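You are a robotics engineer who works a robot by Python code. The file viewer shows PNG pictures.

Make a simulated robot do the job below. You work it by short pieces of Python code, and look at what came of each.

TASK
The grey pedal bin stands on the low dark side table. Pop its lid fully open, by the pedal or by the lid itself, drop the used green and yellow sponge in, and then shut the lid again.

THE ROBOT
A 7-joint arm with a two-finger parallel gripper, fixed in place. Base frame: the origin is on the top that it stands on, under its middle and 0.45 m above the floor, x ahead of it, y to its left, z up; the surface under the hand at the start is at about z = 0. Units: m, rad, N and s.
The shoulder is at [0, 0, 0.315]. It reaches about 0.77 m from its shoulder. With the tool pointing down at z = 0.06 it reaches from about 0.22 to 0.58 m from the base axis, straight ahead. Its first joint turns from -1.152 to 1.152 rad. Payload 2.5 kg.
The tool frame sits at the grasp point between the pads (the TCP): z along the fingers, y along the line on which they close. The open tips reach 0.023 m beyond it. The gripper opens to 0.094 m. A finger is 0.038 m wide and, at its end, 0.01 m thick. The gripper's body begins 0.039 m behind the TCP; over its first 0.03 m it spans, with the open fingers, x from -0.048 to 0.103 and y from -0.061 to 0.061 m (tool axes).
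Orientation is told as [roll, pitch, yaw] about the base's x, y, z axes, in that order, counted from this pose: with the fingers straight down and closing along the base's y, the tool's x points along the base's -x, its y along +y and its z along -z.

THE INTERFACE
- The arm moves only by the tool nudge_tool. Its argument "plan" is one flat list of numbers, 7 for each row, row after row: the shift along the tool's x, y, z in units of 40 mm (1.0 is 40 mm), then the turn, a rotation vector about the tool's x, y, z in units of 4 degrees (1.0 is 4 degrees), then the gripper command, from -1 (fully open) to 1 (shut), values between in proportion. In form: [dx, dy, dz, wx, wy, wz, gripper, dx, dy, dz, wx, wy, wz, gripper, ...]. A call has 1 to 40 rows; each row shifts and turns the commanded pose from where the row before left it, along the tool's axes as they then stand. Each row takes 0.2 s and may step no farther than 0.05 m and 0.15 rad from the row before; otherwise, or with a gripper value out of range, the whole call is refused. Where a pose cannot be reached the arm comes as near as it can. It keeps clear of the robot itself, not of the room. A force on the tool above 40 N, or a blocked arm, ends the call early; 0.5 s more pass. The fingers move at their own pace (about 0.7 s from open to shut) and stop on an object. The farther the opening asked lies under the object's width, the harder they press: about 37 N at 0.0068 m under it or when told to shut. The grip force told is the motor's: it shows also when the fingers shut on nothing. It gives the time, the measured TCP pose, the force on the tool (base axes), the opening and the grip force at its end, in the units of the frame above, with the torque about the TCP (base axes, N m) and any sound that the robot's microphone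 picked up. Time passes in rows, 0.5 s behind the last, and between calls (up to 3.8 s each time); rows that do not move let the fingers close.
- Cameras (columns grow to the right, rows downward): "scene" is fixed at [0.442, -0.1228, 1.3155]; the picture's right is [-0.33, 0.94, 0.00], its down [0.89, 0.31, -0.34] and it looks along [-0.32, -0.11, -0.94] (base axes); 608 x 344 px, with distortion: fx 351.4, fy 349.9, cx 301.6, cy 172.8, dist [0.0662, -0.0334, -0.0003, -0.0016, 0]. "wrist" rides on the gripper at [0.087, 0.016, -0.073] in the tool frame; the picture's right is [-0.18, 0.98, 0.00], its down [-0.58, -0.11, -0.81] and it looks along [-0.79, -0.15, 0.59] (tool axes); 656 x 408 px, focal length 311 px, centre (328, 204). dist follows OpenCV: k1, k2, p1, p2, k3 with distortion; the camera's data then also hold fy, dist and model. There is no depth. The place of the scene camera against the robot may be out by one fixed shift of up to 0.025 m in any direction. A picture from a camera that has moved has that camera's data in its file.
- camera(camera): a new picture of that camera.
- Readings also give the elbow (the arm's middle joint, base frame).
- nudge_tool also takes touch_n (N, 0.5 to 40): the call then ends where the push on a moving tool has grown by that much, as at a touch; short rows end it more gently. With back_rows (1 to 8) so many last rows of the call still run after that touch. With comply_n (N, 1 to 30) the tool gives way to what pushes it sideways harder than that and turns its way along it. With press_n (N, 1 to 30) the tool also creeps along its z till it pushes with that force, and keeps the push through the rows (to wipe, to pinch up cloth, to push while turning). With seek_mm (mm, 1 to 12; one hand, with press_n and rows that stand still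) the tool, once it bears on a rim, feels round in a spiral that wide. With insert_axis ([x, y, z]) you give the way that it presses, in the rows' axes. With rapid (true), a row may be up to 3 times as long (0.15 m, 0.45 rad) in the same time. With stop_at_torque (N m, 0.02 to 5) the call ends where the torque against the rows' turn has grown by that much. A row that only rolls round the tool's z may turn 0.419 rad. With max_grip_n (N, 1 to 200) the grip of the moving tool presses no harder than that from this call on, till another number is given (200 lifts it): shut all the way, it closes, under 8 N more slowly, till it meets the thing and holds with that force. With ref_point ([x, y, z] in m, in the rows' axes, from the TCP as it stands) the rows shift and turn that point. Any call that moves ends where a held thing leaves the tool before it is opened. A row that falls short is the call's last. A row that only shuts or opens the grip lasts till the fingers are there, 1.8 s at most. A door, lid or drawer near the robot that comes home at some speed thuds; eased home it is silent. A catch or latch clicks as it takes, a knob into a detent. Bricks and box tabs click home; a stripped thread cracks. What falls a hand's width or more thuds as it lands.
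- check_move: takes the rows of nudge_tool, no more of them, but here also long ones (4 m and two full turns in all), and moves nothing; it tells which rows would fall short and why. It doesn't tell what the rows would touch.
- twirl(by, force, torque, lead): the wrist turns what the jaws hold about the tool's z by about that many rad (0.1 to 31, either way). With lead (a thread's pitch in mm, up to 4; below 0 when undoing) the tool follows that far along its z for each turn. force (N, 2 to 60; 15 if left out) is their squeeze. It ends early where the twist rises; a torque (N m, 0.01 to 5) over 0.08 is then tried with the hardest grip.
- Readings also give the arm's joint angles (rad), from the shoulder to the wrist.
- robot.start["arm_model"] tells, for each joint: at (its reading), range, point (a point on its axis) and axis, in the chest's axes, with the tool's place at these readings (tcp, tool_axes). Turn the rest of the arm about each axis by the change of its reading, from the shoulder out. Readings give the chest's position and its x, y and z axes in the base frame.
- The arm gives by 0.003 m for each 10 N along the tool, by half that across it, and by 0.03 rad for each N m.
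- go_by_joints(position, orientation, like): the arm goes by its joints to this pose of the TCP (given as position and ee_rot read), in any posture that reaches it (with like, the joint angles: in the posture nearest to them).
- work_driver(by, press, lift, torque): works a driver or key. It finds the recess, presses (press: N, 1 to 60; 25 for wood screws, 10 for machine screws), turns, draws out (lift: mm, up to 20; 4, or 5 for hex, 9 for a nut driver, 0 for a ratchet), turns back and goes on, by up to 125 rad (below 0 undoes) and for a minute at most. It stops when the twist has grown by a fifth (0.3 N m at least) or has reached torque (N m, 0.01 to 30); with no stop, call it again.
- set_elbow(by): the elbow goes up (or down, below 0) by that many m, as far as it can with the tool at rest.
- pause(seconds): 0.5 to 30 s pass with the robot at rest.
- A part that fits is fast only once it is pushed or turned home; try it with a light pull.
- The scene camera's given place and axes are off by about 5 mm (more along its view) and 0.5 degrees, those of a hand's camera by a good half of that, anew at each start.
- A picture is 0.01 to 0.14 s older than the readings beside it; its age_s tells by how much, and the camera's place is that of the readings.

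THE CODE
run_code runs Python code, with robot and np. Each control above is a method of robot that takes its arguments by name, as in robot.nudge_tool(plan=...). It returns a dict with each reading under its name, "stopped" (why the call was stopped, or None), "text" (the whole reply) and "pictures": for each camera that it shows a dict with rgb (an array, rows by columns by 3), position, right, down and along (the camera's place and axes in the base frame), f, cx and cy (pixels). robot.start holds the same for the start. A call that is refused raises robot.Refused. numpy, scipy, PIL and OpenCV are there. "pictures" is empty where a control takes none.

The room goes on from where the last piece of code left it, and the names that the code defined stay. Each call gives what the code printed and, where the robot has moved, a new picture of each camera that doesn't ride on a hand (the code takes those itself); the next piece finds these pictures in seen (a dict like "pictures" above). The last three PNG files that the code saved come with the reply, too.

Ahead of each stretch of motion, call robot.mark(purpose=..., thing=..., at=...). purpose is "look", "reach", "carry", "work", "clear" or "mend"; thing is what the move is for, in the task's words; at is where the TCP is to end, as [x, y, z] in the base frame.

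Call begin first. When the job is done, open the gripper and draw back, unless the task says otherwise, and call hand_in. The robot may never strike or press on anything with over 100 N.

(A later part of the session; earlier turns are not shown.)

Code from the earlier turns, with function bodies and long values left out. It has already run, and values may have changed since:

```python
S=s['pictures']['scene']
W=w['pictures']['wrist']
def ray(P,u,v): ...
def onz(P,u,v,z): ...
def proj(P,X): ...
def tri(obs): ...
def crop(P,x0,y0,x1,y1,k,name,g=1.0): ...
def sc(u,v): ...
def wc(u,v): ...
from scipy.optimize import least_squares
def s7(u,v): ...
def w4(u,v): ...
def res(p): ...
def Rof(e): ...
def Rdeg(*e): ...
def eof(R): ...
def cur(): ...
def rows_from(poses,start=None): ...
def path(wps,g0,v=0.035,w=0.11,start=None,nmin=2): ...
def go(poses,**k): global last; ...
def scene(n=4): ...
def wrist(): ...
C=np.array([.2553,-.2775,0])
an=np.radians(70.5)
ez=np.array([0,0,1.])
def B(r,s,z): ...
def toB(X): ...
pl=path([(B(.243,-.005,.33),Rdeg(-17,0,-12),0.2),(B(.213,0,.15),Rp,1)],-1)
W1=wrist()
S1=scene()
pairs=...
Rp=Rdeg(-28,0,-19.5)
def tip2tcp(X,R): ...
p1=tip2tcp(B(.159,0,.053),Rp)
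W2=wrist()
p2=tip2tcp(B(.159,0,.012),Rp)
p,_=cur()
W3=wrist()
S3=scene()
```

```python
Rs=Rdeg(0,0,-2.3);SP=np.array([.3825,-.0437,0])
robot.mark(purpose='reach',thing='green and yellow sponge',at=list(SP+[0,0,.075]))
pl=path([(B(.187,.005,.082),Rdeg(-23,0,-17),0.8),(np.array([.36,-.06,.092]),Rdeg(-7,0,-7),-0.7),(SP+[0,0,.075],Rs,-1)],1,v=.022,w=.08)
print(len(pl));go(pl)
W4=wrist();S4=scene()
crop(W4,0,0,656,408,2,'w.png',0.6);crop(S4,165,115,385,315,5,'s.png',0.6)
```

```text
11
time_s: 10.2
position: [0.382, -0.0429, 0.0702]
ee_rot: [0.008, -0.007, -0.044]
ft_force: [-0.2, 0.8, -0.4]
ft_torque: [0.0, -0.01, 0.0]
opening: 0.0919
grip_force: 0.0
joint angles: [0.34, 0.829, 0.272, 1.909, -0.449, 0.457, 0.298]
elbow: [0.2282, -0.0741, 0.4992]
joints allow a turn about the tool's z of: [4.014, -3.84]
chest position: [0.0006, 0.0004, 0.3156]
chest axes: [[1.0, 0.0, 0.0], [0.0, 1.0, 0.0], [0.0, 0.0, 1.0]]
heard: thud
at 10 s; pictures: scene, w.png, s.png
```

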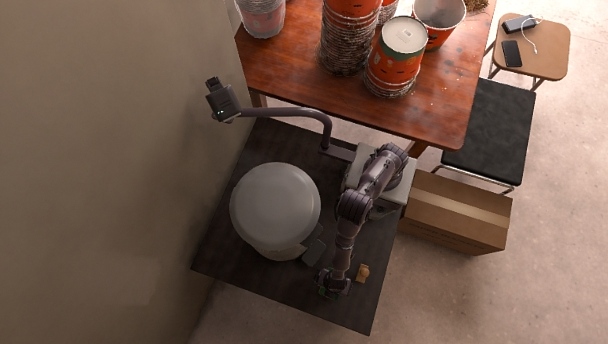

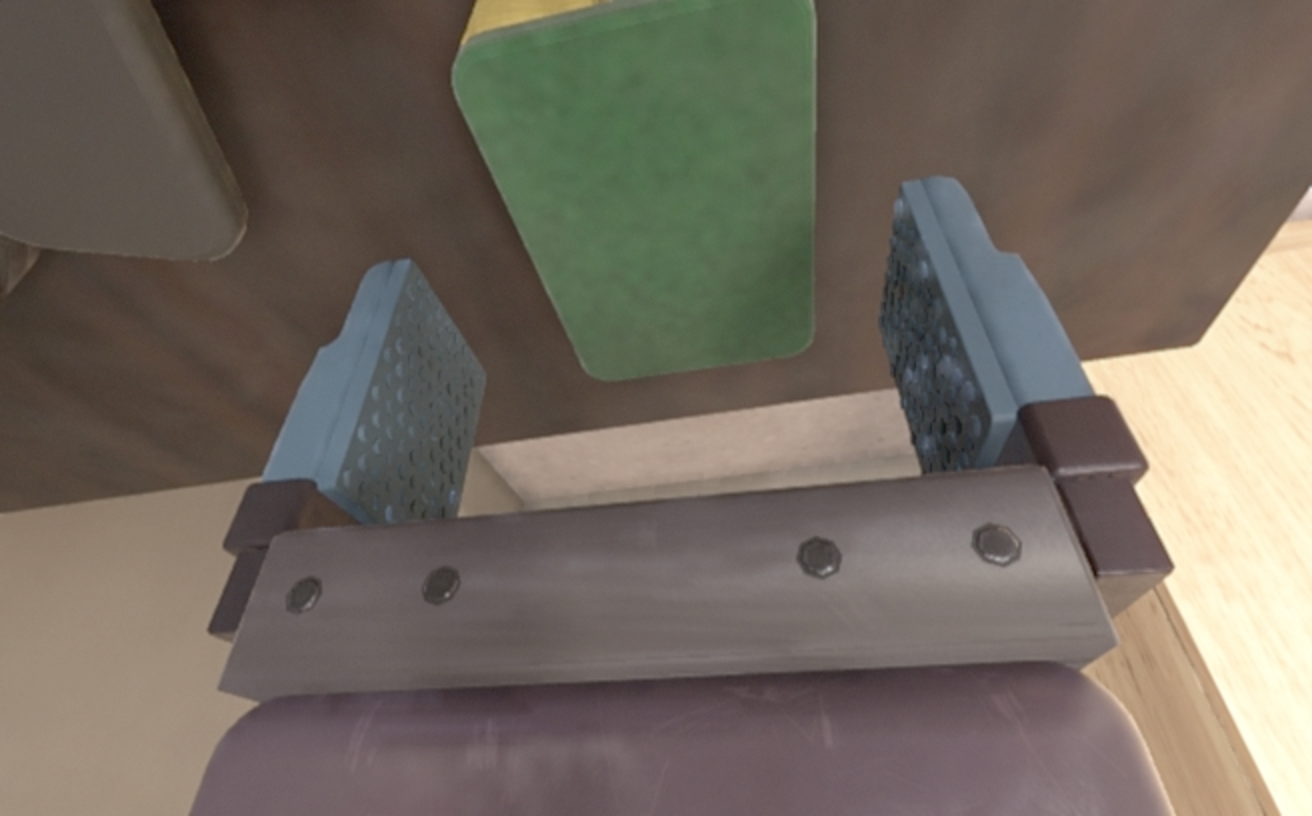

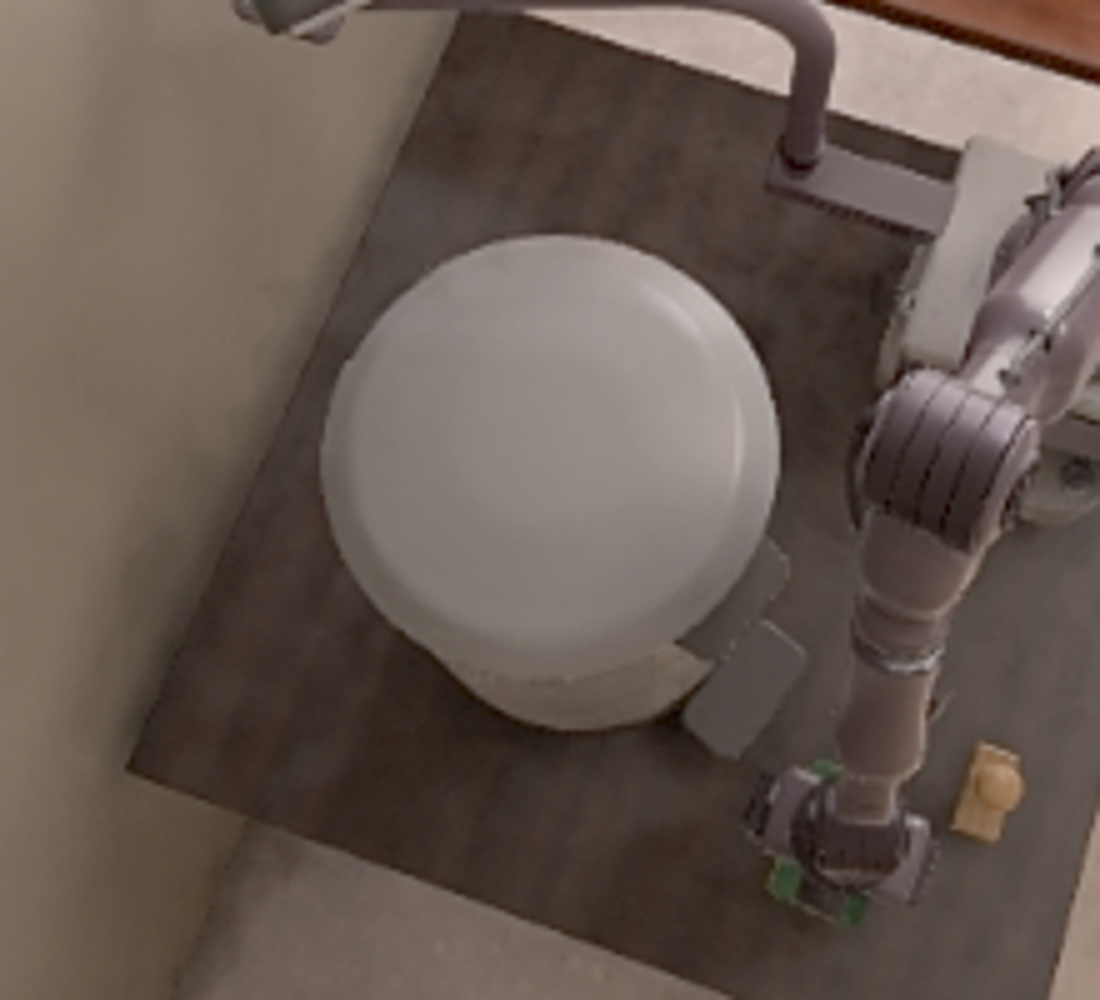

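```python
def s5(u,v): return (165+(u+.5)/5-.5,115+(v+.5)/5-.5)
def lidpt(a,rho,s,h,rh=-.127,zh=.35):
    return B(rh+rho*np.cos(a)-h*np.sin(a),s,zh+rho*np.sin(a)+h*np.cos(a))
for a in (70,75,80,85,90,100):
    X=[lidpt(np.radians(a),.272,s,0) for s in (.036,-.036)]+[lidpt(np.radians(a),.127,s,0) for s in (.127,-.127)]
    print(a,((proj(S3,np.array(X))-[165,115]+.5)*5).round().tolist())
rim=[s5(*p) for p in [(560,246),(680,283),(760,380),(775,460),(740,570),(650,652),(555,675),(440,645),(360,565),(332,470)]]
for h in (.34,.345,.35):
    X=np.array([onz(S3,*q,h) for q in rim])[:,:2]
    f=least_squares(lambda p:np.linalg.norm(X-p[:2],axis=1)-p[2],[.25,-.28,.12]);print(h,f.x)
for z in (.005,.01,.015,.02): print(z,[toB(onz(W3,*wc(*p),z)) for p in [(490,75),(735,85),(762,410)]])
for z in (.035,.04,.045): print(z,[toB(onz(W2,*wc(*p),z)) for p in [(515,42),(755,60),(772,392)]])
crop(S3,200,125,300,225,11,'s.png',0.7)
crop(W3,150,0,450,260,4,'w.png',0.5)
```

```text
70 [[392.0, 307.0], [505.0, 184.0], [232.0, 477.0], [573.0, 108.0]]
75 [[349.0, 269.0], [463.0, 147.0], [214.0, 461.0], [557.0, 94.0]]
80 [[305.0, 232.0], [421.0, 111.0], [197.0, 447.0], [541.0, 80.0]]
85 [[262.0, 196.0], [379.0, 76.0], [179.0, 432.0], [525.0, 67.0]]
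90 [[220.0, 162.0], [338.0, 44.0], [162.0, 418.0], [509.0, 54.0]]
100 [[142.0, 102.0], [259.0, -12.0], [131.0, 392.0], [477.0, 32.0]]
0.34 [ 0.2556 -0.2768  0.1236]
0.345 [ 0.2567 -0.276   0.123 ]
0.35 [ 0.2578 -0.2752  0.1224]
0.005 [array([ 0.1226, -0.0349,  0.005 ]), array([ 0.1751, -0.037 ,  0.005 ]), array([0.1751, 0.0514, 0.005 ])]
0.01 [array([ 0.1281, -0.0378,  0.01  ]), array([ 0.1776, -0.0398,  0.01  ]), array([0.1776, 0.0436, 0.01  ])]
0.015 [array([ 0.1336, -0.0408,  0.015 ]), array([ 0.1801, -0.0426,  0.015 ]), array([0.1801, 0.0357, 0.015 ])]
0.02 [array([ 0.1391, -0.0437,  0.02  ]), array([ 0.1826, -0.0455,  0.02  ]), array([0.1827, 0.0279, 0.02  ])]
0.035 [array([ 0.1253, -0.0388,  0.035 ]), array([ 0.175 , -0.0381,  0.035 ]), array([0.1746, 0.0517, 0.035 ])]
0.04 [array([ 0.1301, -0.0414,  0.04  ]), array([ 0.1772, -0.0407,  0.04  ]), array([0.1769, 0.0444, 0.04  ])]
0.045 [array([ 0.1349, -0.044 ,  0.045 ]), array([ 0.1795, -0.0433,  0.045 ]), array([0.1791, 0.0372, 0.045 ])]
at 10 s; pictures: s.png, w.png
```

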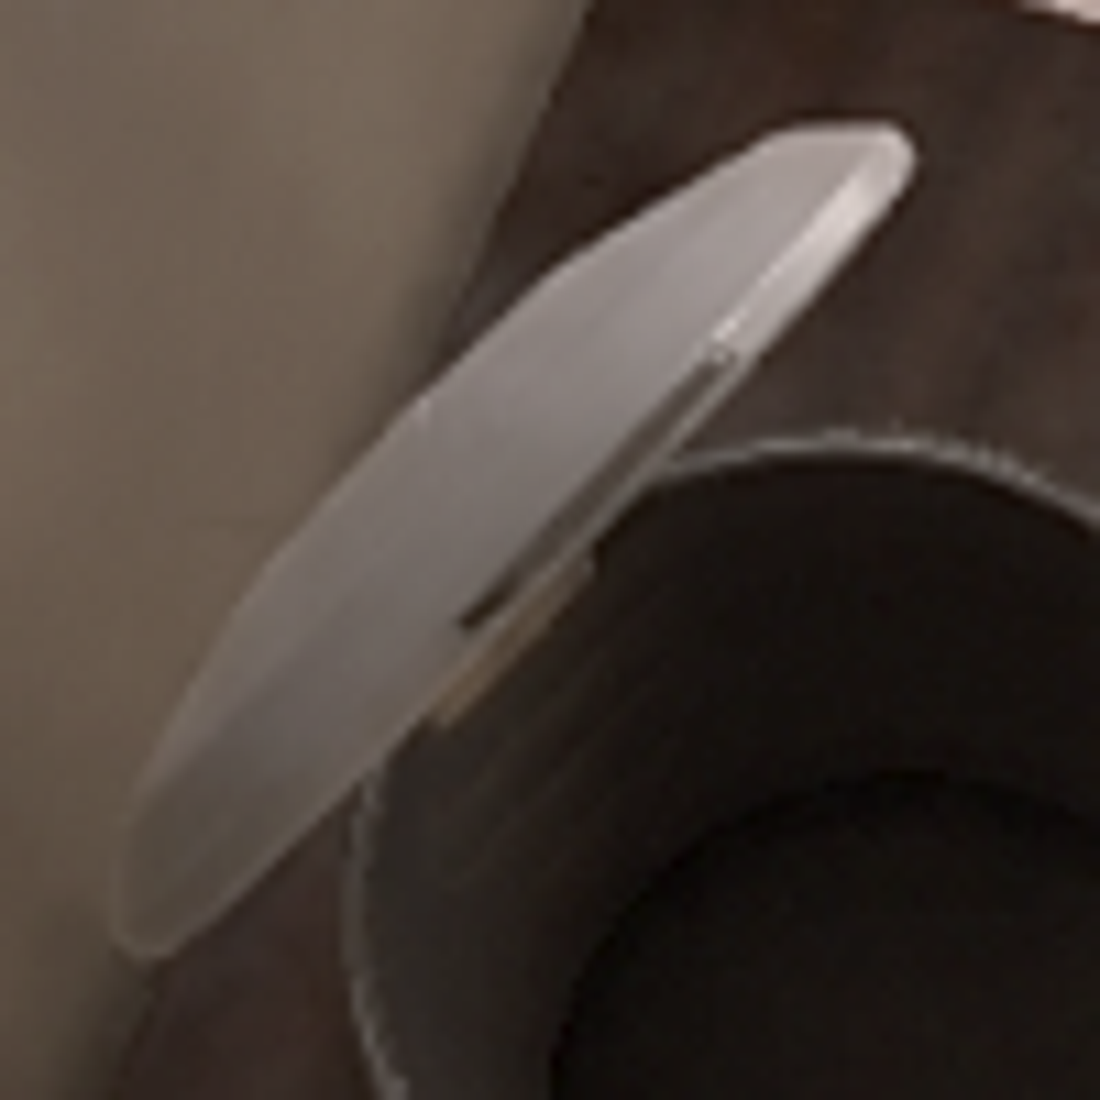

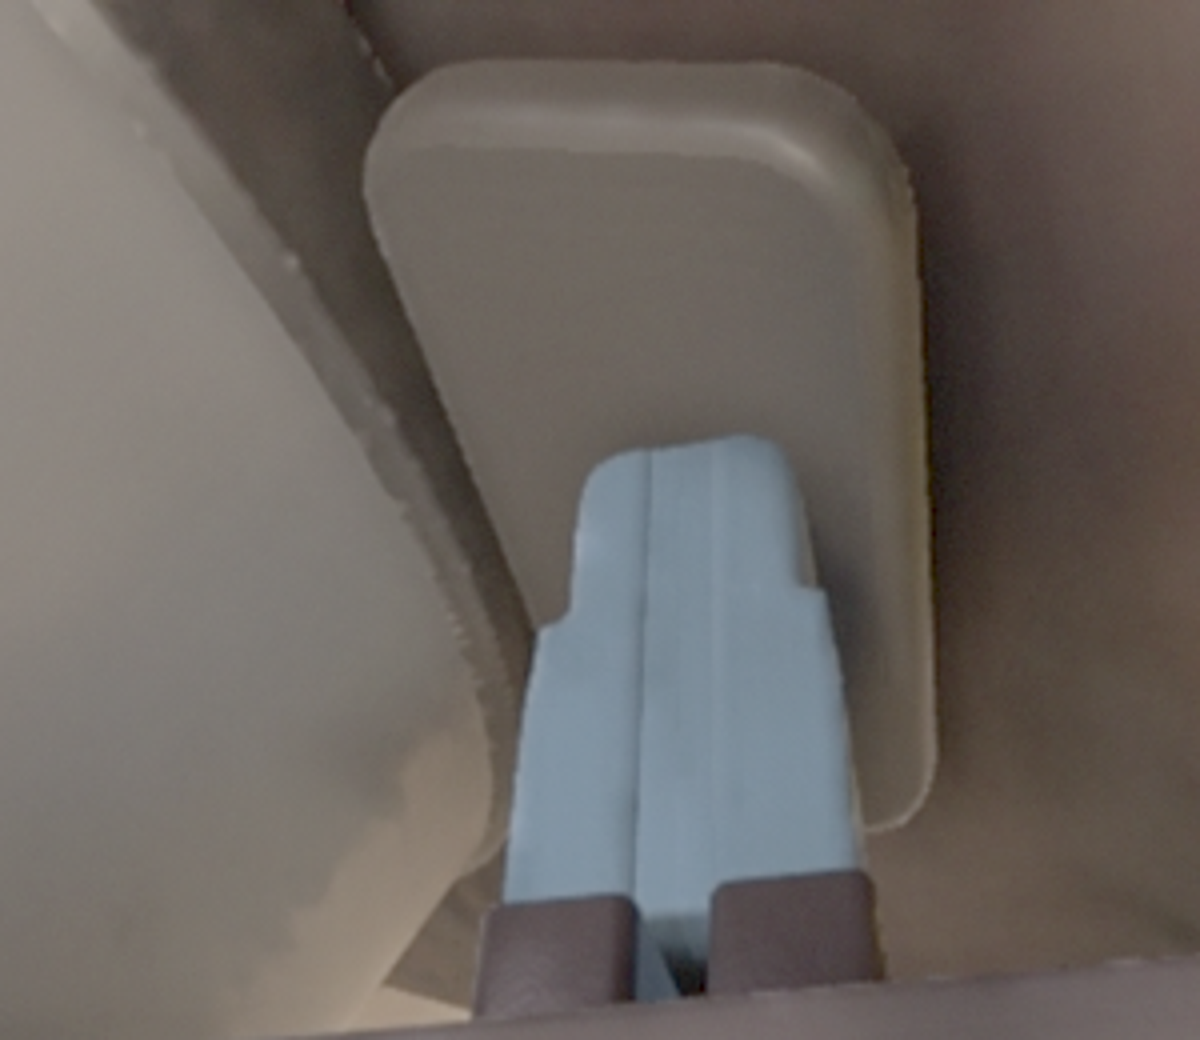

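```python
crop(S4,190,60,370,180,7,'s.png',0.7)
def chk(poses,start=None):
    try: return robot.check_move(plan=rows_from(poses,start))['text']
    except robot.Refused as e: return 'REF '+str(e)
Rl=Rdeg(-60,0,-19.5)
pre=[(np.array([.37,-.04,.2]),Rdeg(-20,0,-10),0),(B(.19,0,.33),Rl,0),(B(.15,0,.46),Rl,0)]
print(chk(pre))
for z in (.45,.5,.55,.6,.65,.7,.75,.8):
    X=onz(S,224,106,z)
    print(z,X,chk(pre+[(X,Rdeg(-85,0,-19.5),0)]))
```

```text
every row is in reach
0.45 [ 0.0646 -0.4927  0.45  ] would fall short: row 4 (row 4: the arm would meet the robot's body; short by 0.067 m and 0.07 rad; no clear posture reaches the last pose from here)
0.5 [ 0.0882 -0.4711  0.5   ] would fall short: row 4 (row 4: the arm would meet the robot's body; short by 0.107 m and 0.122 rad; no clear posture reaches the last pose from here)
0.55 [ 0.1118 -0.4494  0.55  ] would fall short: row 4 (row 4: the arm would meet the robot's body; short by 0.052 m and 0.052 rad; no clear posture reaches the last pose from here)
0.6 [ 0.1354 -0.4278  0.6   ] would fall short: row 4 (row 4: the arm would meet the robot's body; short by 0.028 m and 0.035 rad; no clear posture reaches the last pose from here)
0.65 [ 0.159  -0.4062  0.65  ] every row is in reach
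0.7 [ 0.1826 -0.3846  0.7   ] every row is in reach
0.75 [ 0.2062 -0.3629  0.75  ] every row is in reach
0.8 [ 0.2298 -0.3413  0.8   ] would fall short: row 4 (row 4: the arm is stretched; short by 0.005 m and 0.0 rad; no clear posture reaches the last pose from here; it does with the tool turned by [-0.489, 0.175, 0.0] rad about the base axes)
at 10 s; pictures: scene, s.png
```

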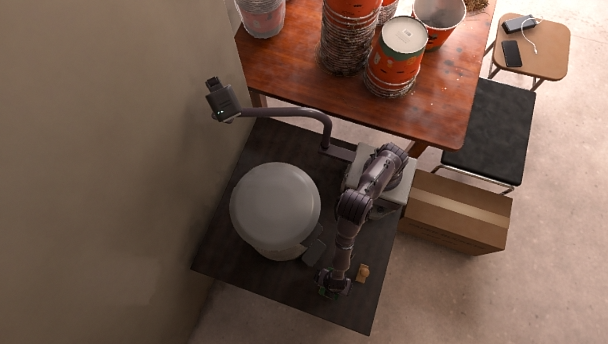

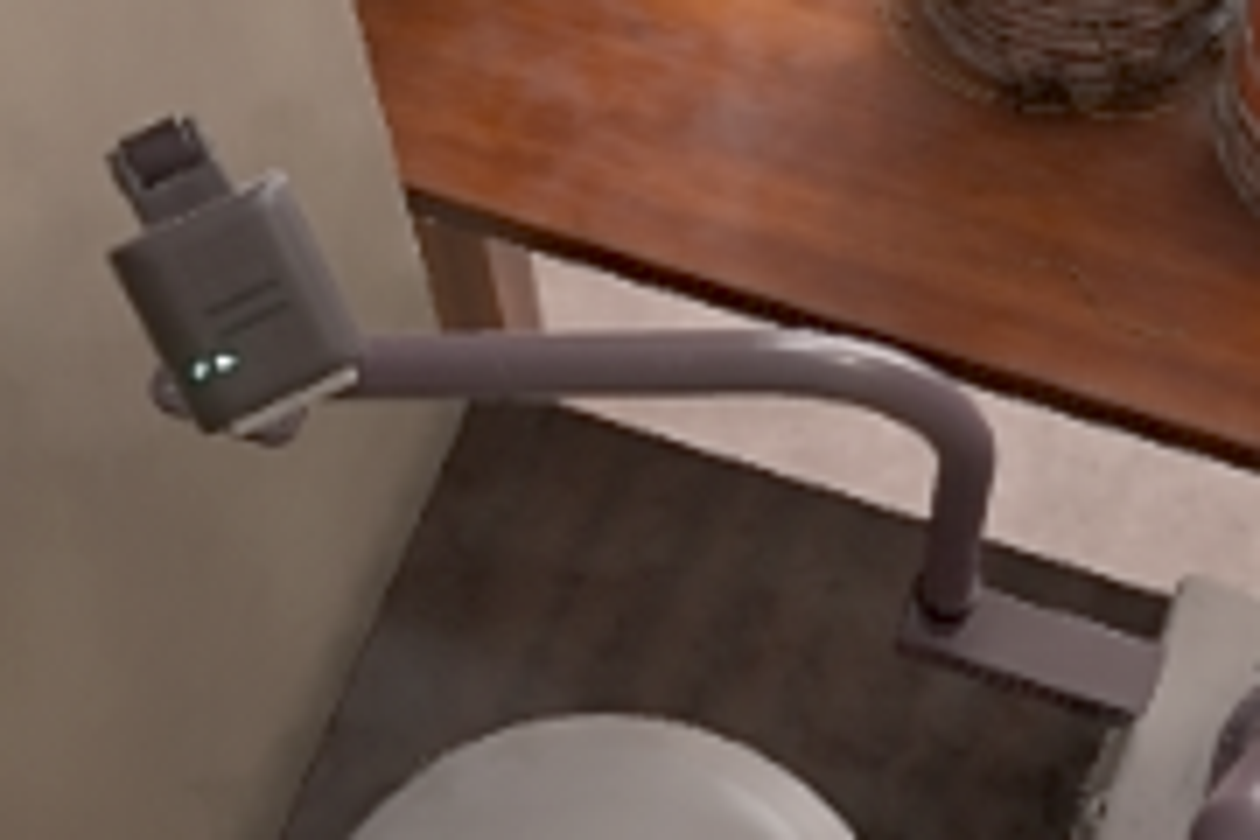

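```python
import re
Rh=Rdeg(-90,0,-19.5)
for z in (.42,.46,.5,.54,.58,.62):
    out=[]
    for s_ in (.04,0,-.04,-.08):
        tx=chk([(a,b,1) for a,b,c in pre]+[(B(0,s_,z),Rh,1),(B(-.26,s_,z),Rh,1)])
        m=re.search(r'short by ([\d.]+) m',tx)
        out.append((s_, (tx.split(':')[2][:38] , round(-.283+float(m.group(1)),3)) if m else 'free'))
    print(z,out)
for z in (.46,.48,.5,.52,.54): print(z,[toB(onz(S,*p,z)) for p in [(223,122),(241,113),(228,123.5),(212,116)]])
```

```text
0.42 [(0.04, 'free'), (0, 'free'), (-0.04, 'free'), (-0.08, (" the arm would meet the robot's body; ", -0.24))]
0.46 [(0.04, 'free'), (0, 'free'), (-0.04, 'free'), (-0.08, (" the arm would meet the robot's body; ", -0.204))]
0.5 [(0.04, 'free'), (0, 'free'), (-0.04, (" the arm would meet the robot's body; ", -0.172)), (-0.08, (" the arm would meet the robot's body; ", -0.157))]
0.54 [(0.04, (" the arm would meet the robot's body; ", -0.276)), (0, (" the arm would meet the robot's body; ", -0.26)), (-0.04, (" the arm would meet the robot's body; ", -0.23)), (-0.08, (" the arm would meet the robot's body; ", -0.197))]
0.58 [(0.04, (" the arm would meet the robot's body; ", -0.266)), (0, (" the arm would meet the robot's body; ", -0.248)), (-0.04, (" the arm would meet the robot's body; ", -0.186)), (-0.08, (" the arm would meet the robot's body; ", -0.171))]
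0.62 [(0.04, 'free'), (0, 'free'), (-0.04, (" the arm would meet the robot's body; ", -0.182)), (-0.08, (" the arm would meet the robot's body; ", -0.166))]
0.46 [array([-0.2296, -0.0675,  0.46  ]), array([-0.211, -0.118,  0.46 ]), array([-0.2163, -0.0726,  0.46  ]), array([-0.2646, -0.0622,  0.46  ])]
0.48 [array([-0.2191, -0.0624,  0.48  ]), array([-0.2008, -0.1117,  0.48  ]), array([-0.2061, -0.0674,  0.48  ]), array([-0.2532, -0.0572,  0.48  ])]
0.5 [array([-0.2085, -0.0573,  0.5   ]), array([-0.1907, -0.1054,  0.5   ]), array([-0.1958, -0.0622,  0.5   ]), array([-0.2418, -0.0522,  0.5   ])]
0.52 [array([-0.1979, -0.0522,  0.52  ]), array([-0.1806, -0.0991,  0.52  ]), array([-0.1856, -0.0569,  0.52  ]), array([-0.2304, -0.0473,  0.52  ])]
0.54 [array([-0.1874, -0.0471,  0.54  ]), array([-0.1705, -0.0927,  0.54  ]), array([-0.1753, -0.0517,  0.54  ]), array([-0.219 , -0.0423,  0.54  ])]
at 10 s; pictures: scene
```

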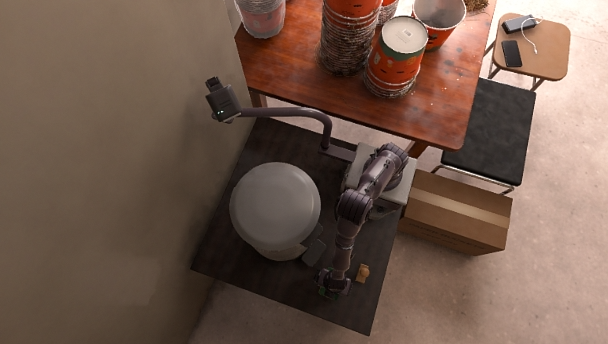

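```python
X=np.array([onz(W4,*wc(*p),.031) for p in [(438,54),(818,-30),(814,352),(590,384)]]);print(X,X.mean(0))
def s11(u,v): return (200+(u+.5)/11-.5,125+(v+.5)/11-.5)
def model(p):
    an_,rh,zh,a,rt,hw=p
    n_=np.array([np.cos(an_),np.sin(an_),0]);t_=np.array([n_[1],-n_[0],0])
    def L(a,r,s,z):
        rho=r-rh;h=z-zh
        return C+(rh+rho*np.cos(a)-h*np.sin(a))*n_+s*t_+(zh+rho*np.sin(a)+h*np.cos(a))*ez
    ob=[(L(0,rt,hw,.348),s7(648,717)),(L(0,rt,-hw,.348),s7(762,582)),(L(a,rt,hw,.348),s11(470,628)),(L(a,rt,-hw,.348),s11(728,350)),
        (L(a,0,.127,.342),s11(155,962)),(L(a,0,-.127,.342),s11(918,150))]
    r=np.concatenate([proj(S3,X)[0]-q for X,q in ob])
    return np.r_[r,(rh+.125)*100,(zh-.345)*100]
f=least_squares(model,[an,-.125,.345,1.2,.145,.036]);print(np.degrees(f.x[[0,3]]),f.x,f.fun)
```

```text
[[ 0.3351 -0.0699  0.031 ]
 [ 0.3375 -0.0063  0.031 ]
 [ 0.4291 -0.0095  0.031 ]
 [ 0.4281 -0.0732  0.031 ]] [ 0.3825 -0.0397  0.031 ]
[69.6743 68.5216] [ 1.216  -0.118   0.3357  1.1959  0.1432  0.0367] [-0.8133  0.4229  0.0477 -1.2207  2.0424 -2.4581  1.3528 -1.2556 -0.0264
 -0.2252 -1.7766  2.1594  0.6982 -0.9343]
at 10 s; pictures: none, as the robot has not moved
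```

```python
G=np.array([.3825,-.041,.026])
robot.mark(purpose='reach',thing='green and yellow sponge',at=list(G))
pl=path([(G,Rs,-1)],-1,v=.018)+[(G,Rs,1)]
go(pl,max_grip_n=12)
W5=wrist();crop(W5,0,0,656,408,2,'w.png',0.7)
```

```text
time_s: 15.6
position: [0.383, -0.0403, 0.0256]
ee_rot: [-0.006, 0.002, -0.036]
ft_force: [0.5, 0.4, -0.5]
ft_torque: [0.0, -0.03, 0.02]
opening: 0.049
grip_force: 7.5
joint angles: [0.274, 0.953, 0.202, 1.861, -0.478, 0.377, 0.33]
elbow: [0.2514, -0.0656, 0.4689]
joints allow a turn about the tool's z of: [4.014, -3.84]
chest position: [0.0006, 0.0004, 0.3156]
chest axes: [[1.0, 0.0, 0.0], [0.0, 1.0, 0.0], [0.0, 0.0, 1.0]]
at 16 s; pictures: scene, w.png
```

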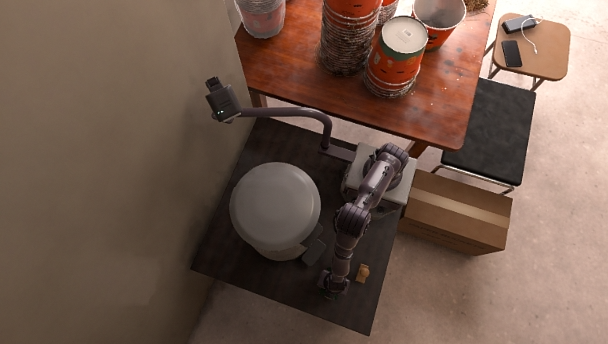

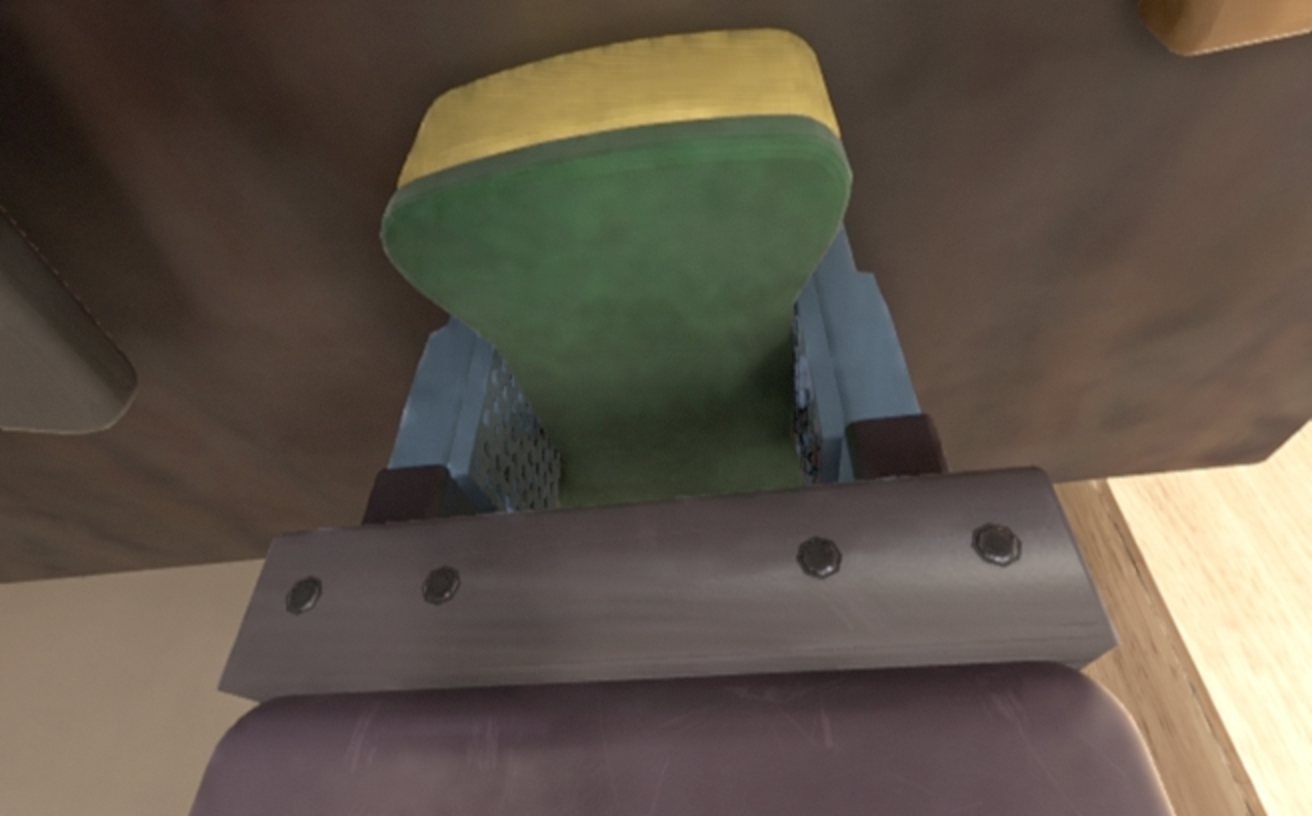

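```python
r_=robot.camera(camera='wrist');print({k:v for k,v in r_.items() if k!='pictures'})
crop(r_['pictures']['wrist'],0,0,656,408,2,'w.png',0.7)
an=np.radians(70.);n=np.array([np.cos(an),np.sin(an),0]);t=np.array([n[1],-n[0],0])
Rl=Rdeg(-60,0,-20)
KC=np.array([0,-.033,.022])
def k2tcp(X,R): return X-R@KC
RH,ZH=-.123,.341
def arc(a,rho,s=0,h=0): return lidpt(np.radians(a),rho,s,h,RH,ZH)
p_under=k2tcp(B(.132,0,.318),Rl)
plA=path([(G+[0,.003,.07],Rdeg(-3,0,-3),0),(B(.215,.025,.22),Rdeg(-42,0,-15),0),(p_under+.008*n-.035*ez,Rdeg(-57,0,-19),0),(p_under,Rl,0)],0,v=.033,w=.10)
angs=[-3.5,-1.5,1,4,8,13,18,24,30,36,42,48,54,60,65,69,72,74]
plB=[(k2tcp(arc(a,np.interp(a,[0,8,20,45,75],[.255,.254,.243,.24,.23])),Rl),Rl,0) for a in angs]
print(len(plA),toB(p_under));print(chk(plA+plB+[(k2tcp(arc(a,.23),Rl),Rl,0) for a in (85,95,100)]))
```

```text
{'stopped': None, 'text': 'taken', 'taken': ''}
16 [ 0.1676 -0.      0.3004]
every row is in reach
at 16 s; pictures: scene, w.png
```

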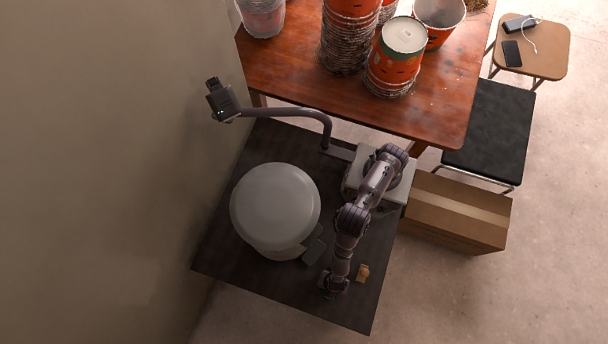

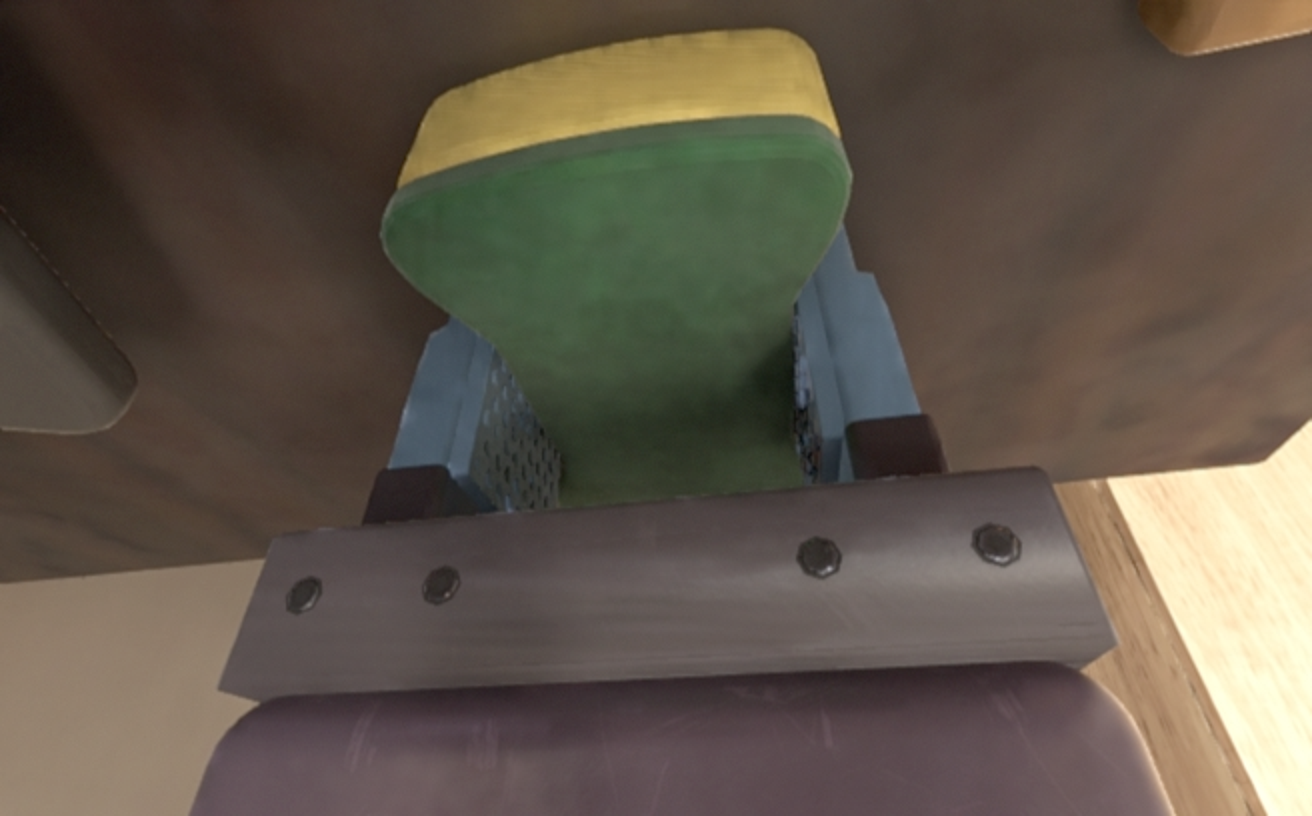

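```python
plA=[(a,b,1) for a,b,c in plA];plB=[(a,b,1) for a,b,c in plB]
robot.mark(purpose='reach',thing='lid of the grey pedal bin',at=list(p_under))
go(plA)
W6=wrist();S6=scene()
crop(W6,0,0,656,408,2,'w.png',0.6);crop(S6,215,145,385,315,6,'s.png',0.6)
```

```text
time_s: 19.3
position: [0.3112, -0.1215, 0.3013]
ee_rot: [-1.042, 0.001, -0.354]
ft_force: [0.2, -0.1, 0.9]
ft_torque: [0.0, 0.0, 0.03]
opening: 0.0421
grip_force: 9.6
joint angles: [-0.173, 0.38, -0.148, 1.997, -0.897, 1.405, 0.841]
elbow: [0.1372, 0.0181, 0.5844]
joints allow a turn about the tool's z of: [2.269, -3.84]
chest position: [0.0006, 0.0004, 0.3156]
chest axes: [[1.0, 0.0, 0.0], [0.0, 1.0, 0.0], [0.0, 0.0, 1.0]]
at 19 s; pictures: scene, w.png, s.png
```

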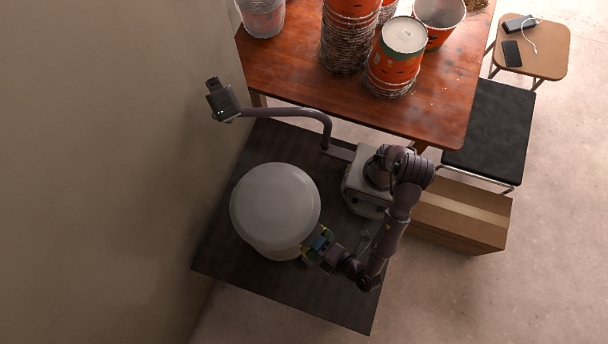

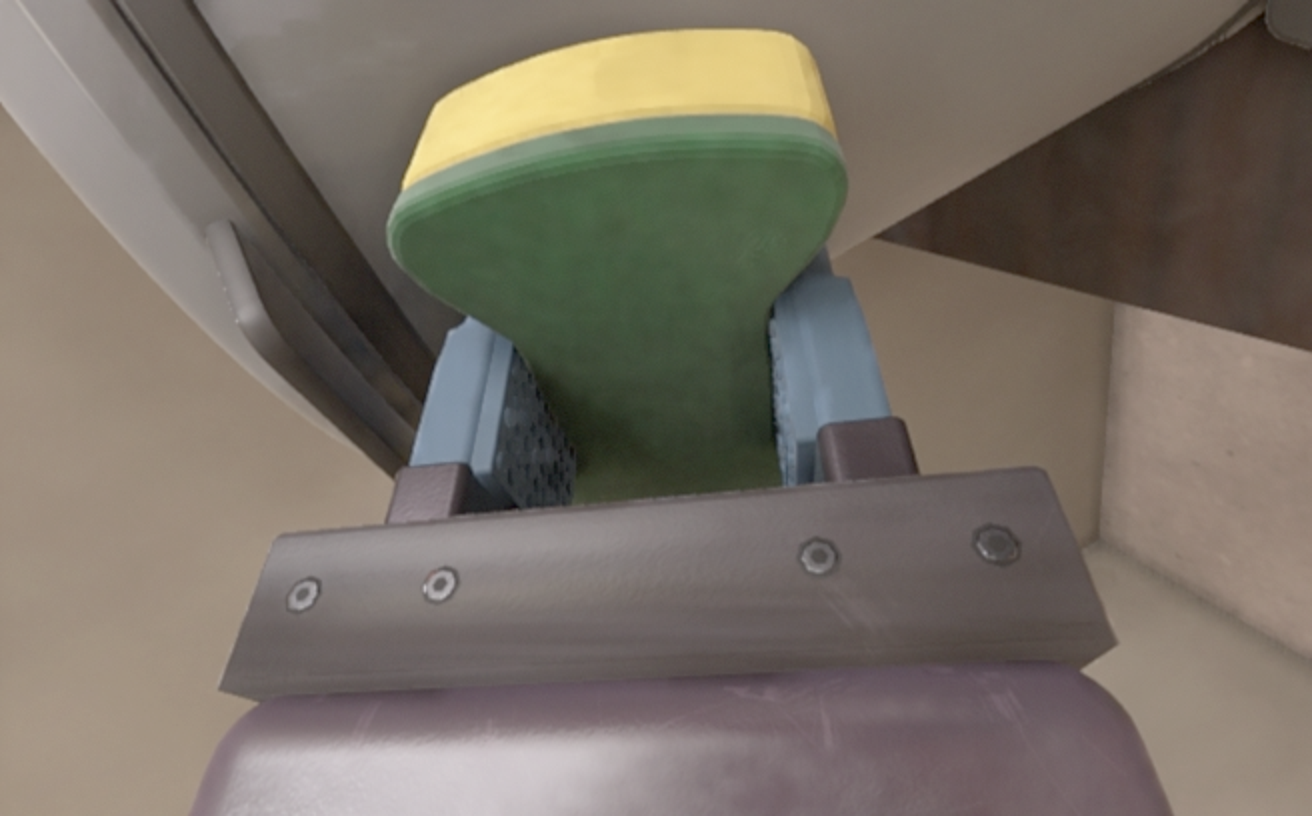

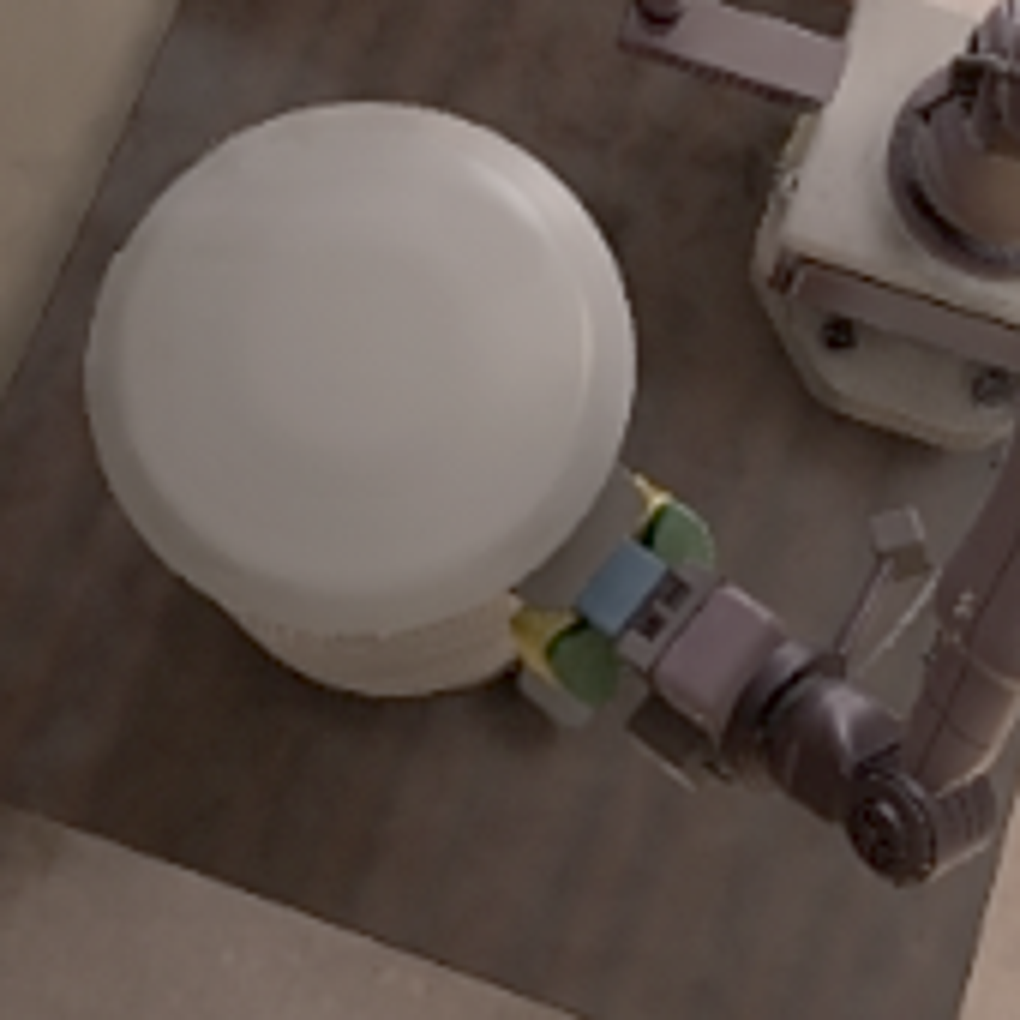

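```python
def on_s(P,u,v,s_):
    d=ray(P,u,v);q=P['position'];return q+d*(s_-(q-C)@t)/(d@t)
for p in [(237,325),(265,322),(208,228),(232,222)]: print(p,toB(on_s(W6,*wc(*p),-.035)))
X,e=tri([(W6,*wc(245,335)),(S,*s7(762,582))]);print(toB(X),e)
for p in [(448,330),(410,465),(398,470),(388,520)]: print('finger',p,toB(on_s(W6,*wc(*p),-.020)))
p,R=cur();print(toB(p),toB(p+R@[0,-.031,.023]))
```

```text
(237, 325) [ 0.1466 -0.035   0.3537]
(265, 322) [ 0.1491 -0.035   0.3498]
(208, 228) [ 0.1149 -0.035   0.3557]
(232, 222) [ 0.1167 -0.035   0.3516]
[ 0.1457 -0.0322  0.3542] [0.0003, 0.0003]
finger (448, 330) [ 0.1504 -0.02    0.3291]
finger (410, 465) [ 0.1727 -0.02    0.3423]
finger (398, 470) [ 0.1725 -0.02    0.3441]
finger (388, 520) [ 0.1795 -0.02    0.3474]
[ 0.1657 -0.0008  0.3013] [ 0.1302 -0.001   0.3165]
at 19 s; pictures: none, as the robot has not moved
```

```python
RH,ZH=-.119,.348;KC=np.array([0,-.030,.022])
angs=[-5.5,-3.5,-1.5,1,4,8,13,18,24,30,36,42,48,54,60,65,69,72,74]
plB=[(k2tcp(arc(a,np.interp(a,[-5,10,40],[.250,.252,.253]),0,.002),Rl),Rl,1) for a in angs]
robot.mark(purpose='work',thing='lid of the grey pedal bin',at=list(plB[-1][0]))
go(plB)
W7=wrist();S7=scene()
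crop(W7,0,0,656,408,2,'w.png',0.6);crop(S7,165,95,385,295,5,'s.png',0.6)
```

```text
time_s: 23.5
position: [0.2523, -0.2934, 0.5768]
ee_rot: [-1.049, -0.003, -0.343]
ft_force: [0.3, 0.4, -0.2]
ft_torque: [-0.02, -0.04, -0.02]
opening: 0.0405
grip_force: 10.1
joint angles: [0.099, 0.052, -0.393, 1.45, -1.016, 1.48, -0.134]
elbow: [0.038, -0.0135, 0.612]
joints allow a turn about the tool's z of: [3.142, -2.793]
chest position: [0.0006, 0.0004, 0.3156]
chest axes: [[1.0, 0.0, 0.0], [0.0, 1.0, 0.0], [0.0, 0.0, 1.0]]
at 23 s; pictures: scene, w.png, s.png
```

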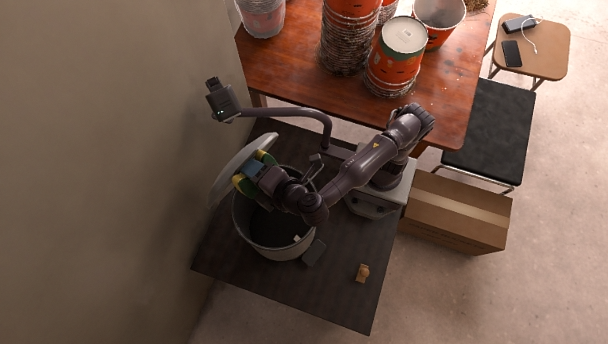

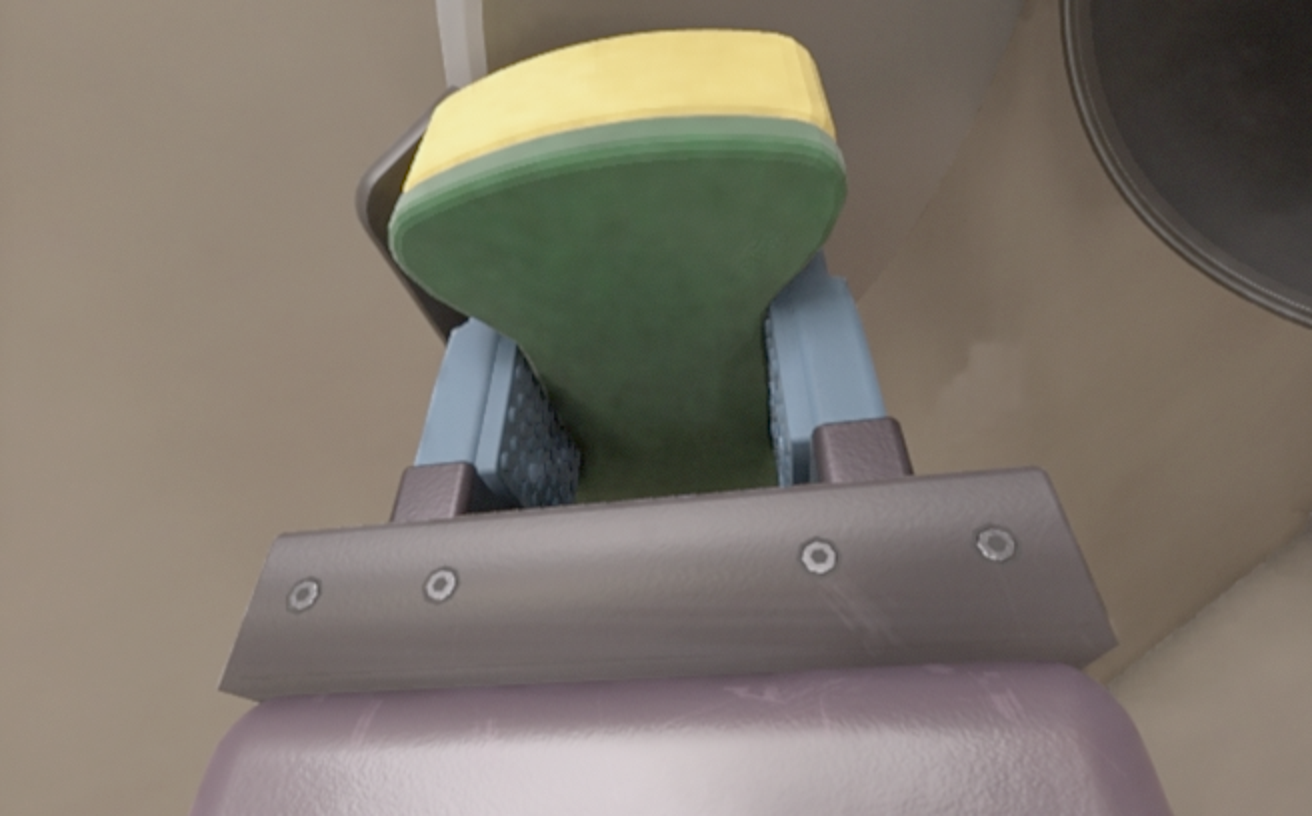

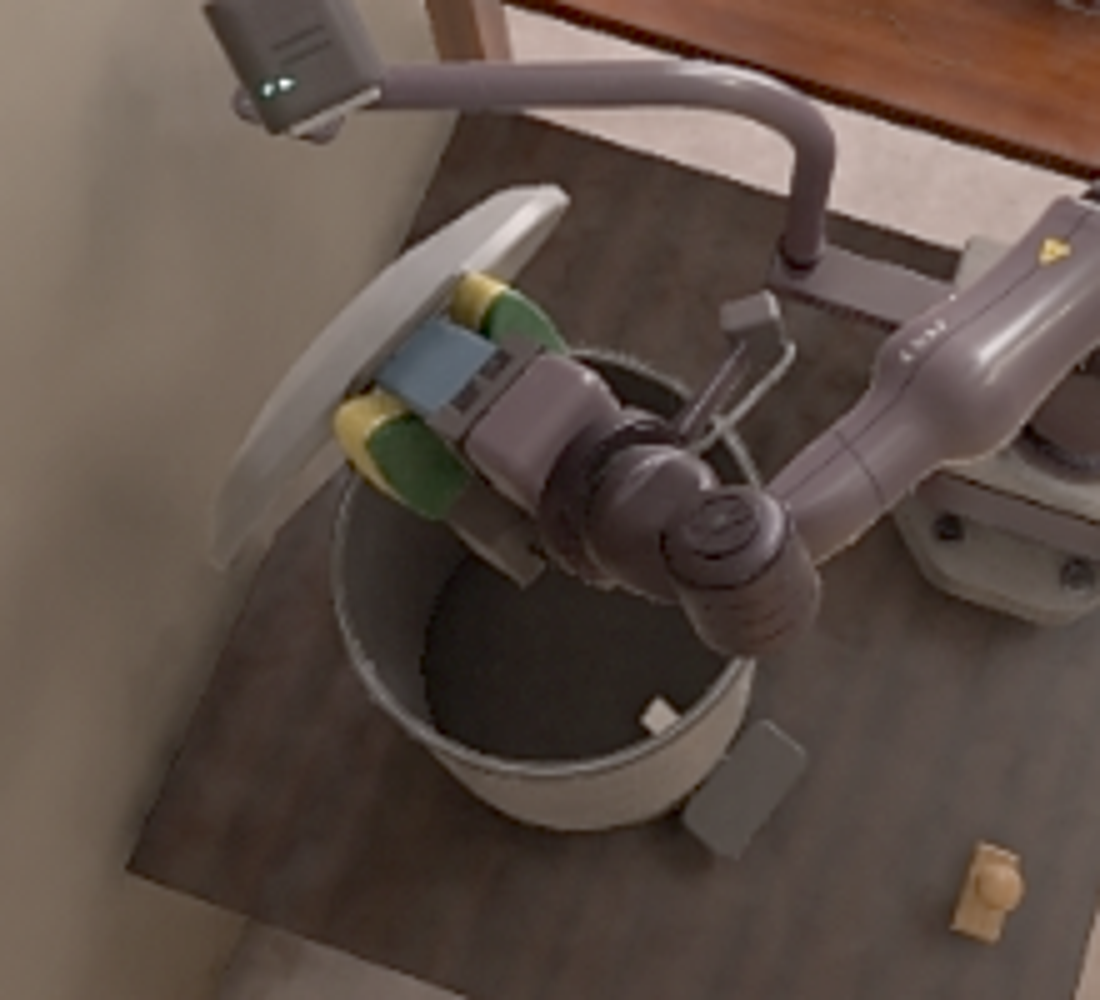

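```python
def lidpose(a,rho=.253): return (k2tcp(arc(a,rho,0,.002),Rl),Rl,1)
pl=[lidpose(a) for a in np.arange(75,85.1,1)]
robot.mark(purpose='work',thing='lid of the grey pedal bin',at=list(pl[-1][0]))
go(pl,touch_n=3)
W8=wrist();S8=scene()
crop(W8,0,0,656,408,2,'w.png',0.6);crop(S8,165,95,385,295,5,'s.png',0.6)
```

```text
time_s: 26.2
position: [0.2327, -0.3386, 0.5835]
ee_rot: [-1.049, -0.002, -0.354]
ft_force: [0.3, 0.8, 0.2]
ft_torque: [-0.02, 0.01, 0.04]
opening: 0.0405
grip_force: 10.0
joint angles: [0.194, 0.089, -0.463, 1.388, -0.969, 1.368, -0.241]
elbow: [0.0477, -0.024, 0.6118]
joints allow a turn about the tool's z of: [3.142, -2.618]
chest position: [0.0006, 0.0004, 0.3156]
chest axes: [[1.0, 0.0, 0.0], [0.0, 1.0, 0.0], [0.0, 0.0, 1.0]]
at 26 s; pictures: scene, w.png, s.png
```

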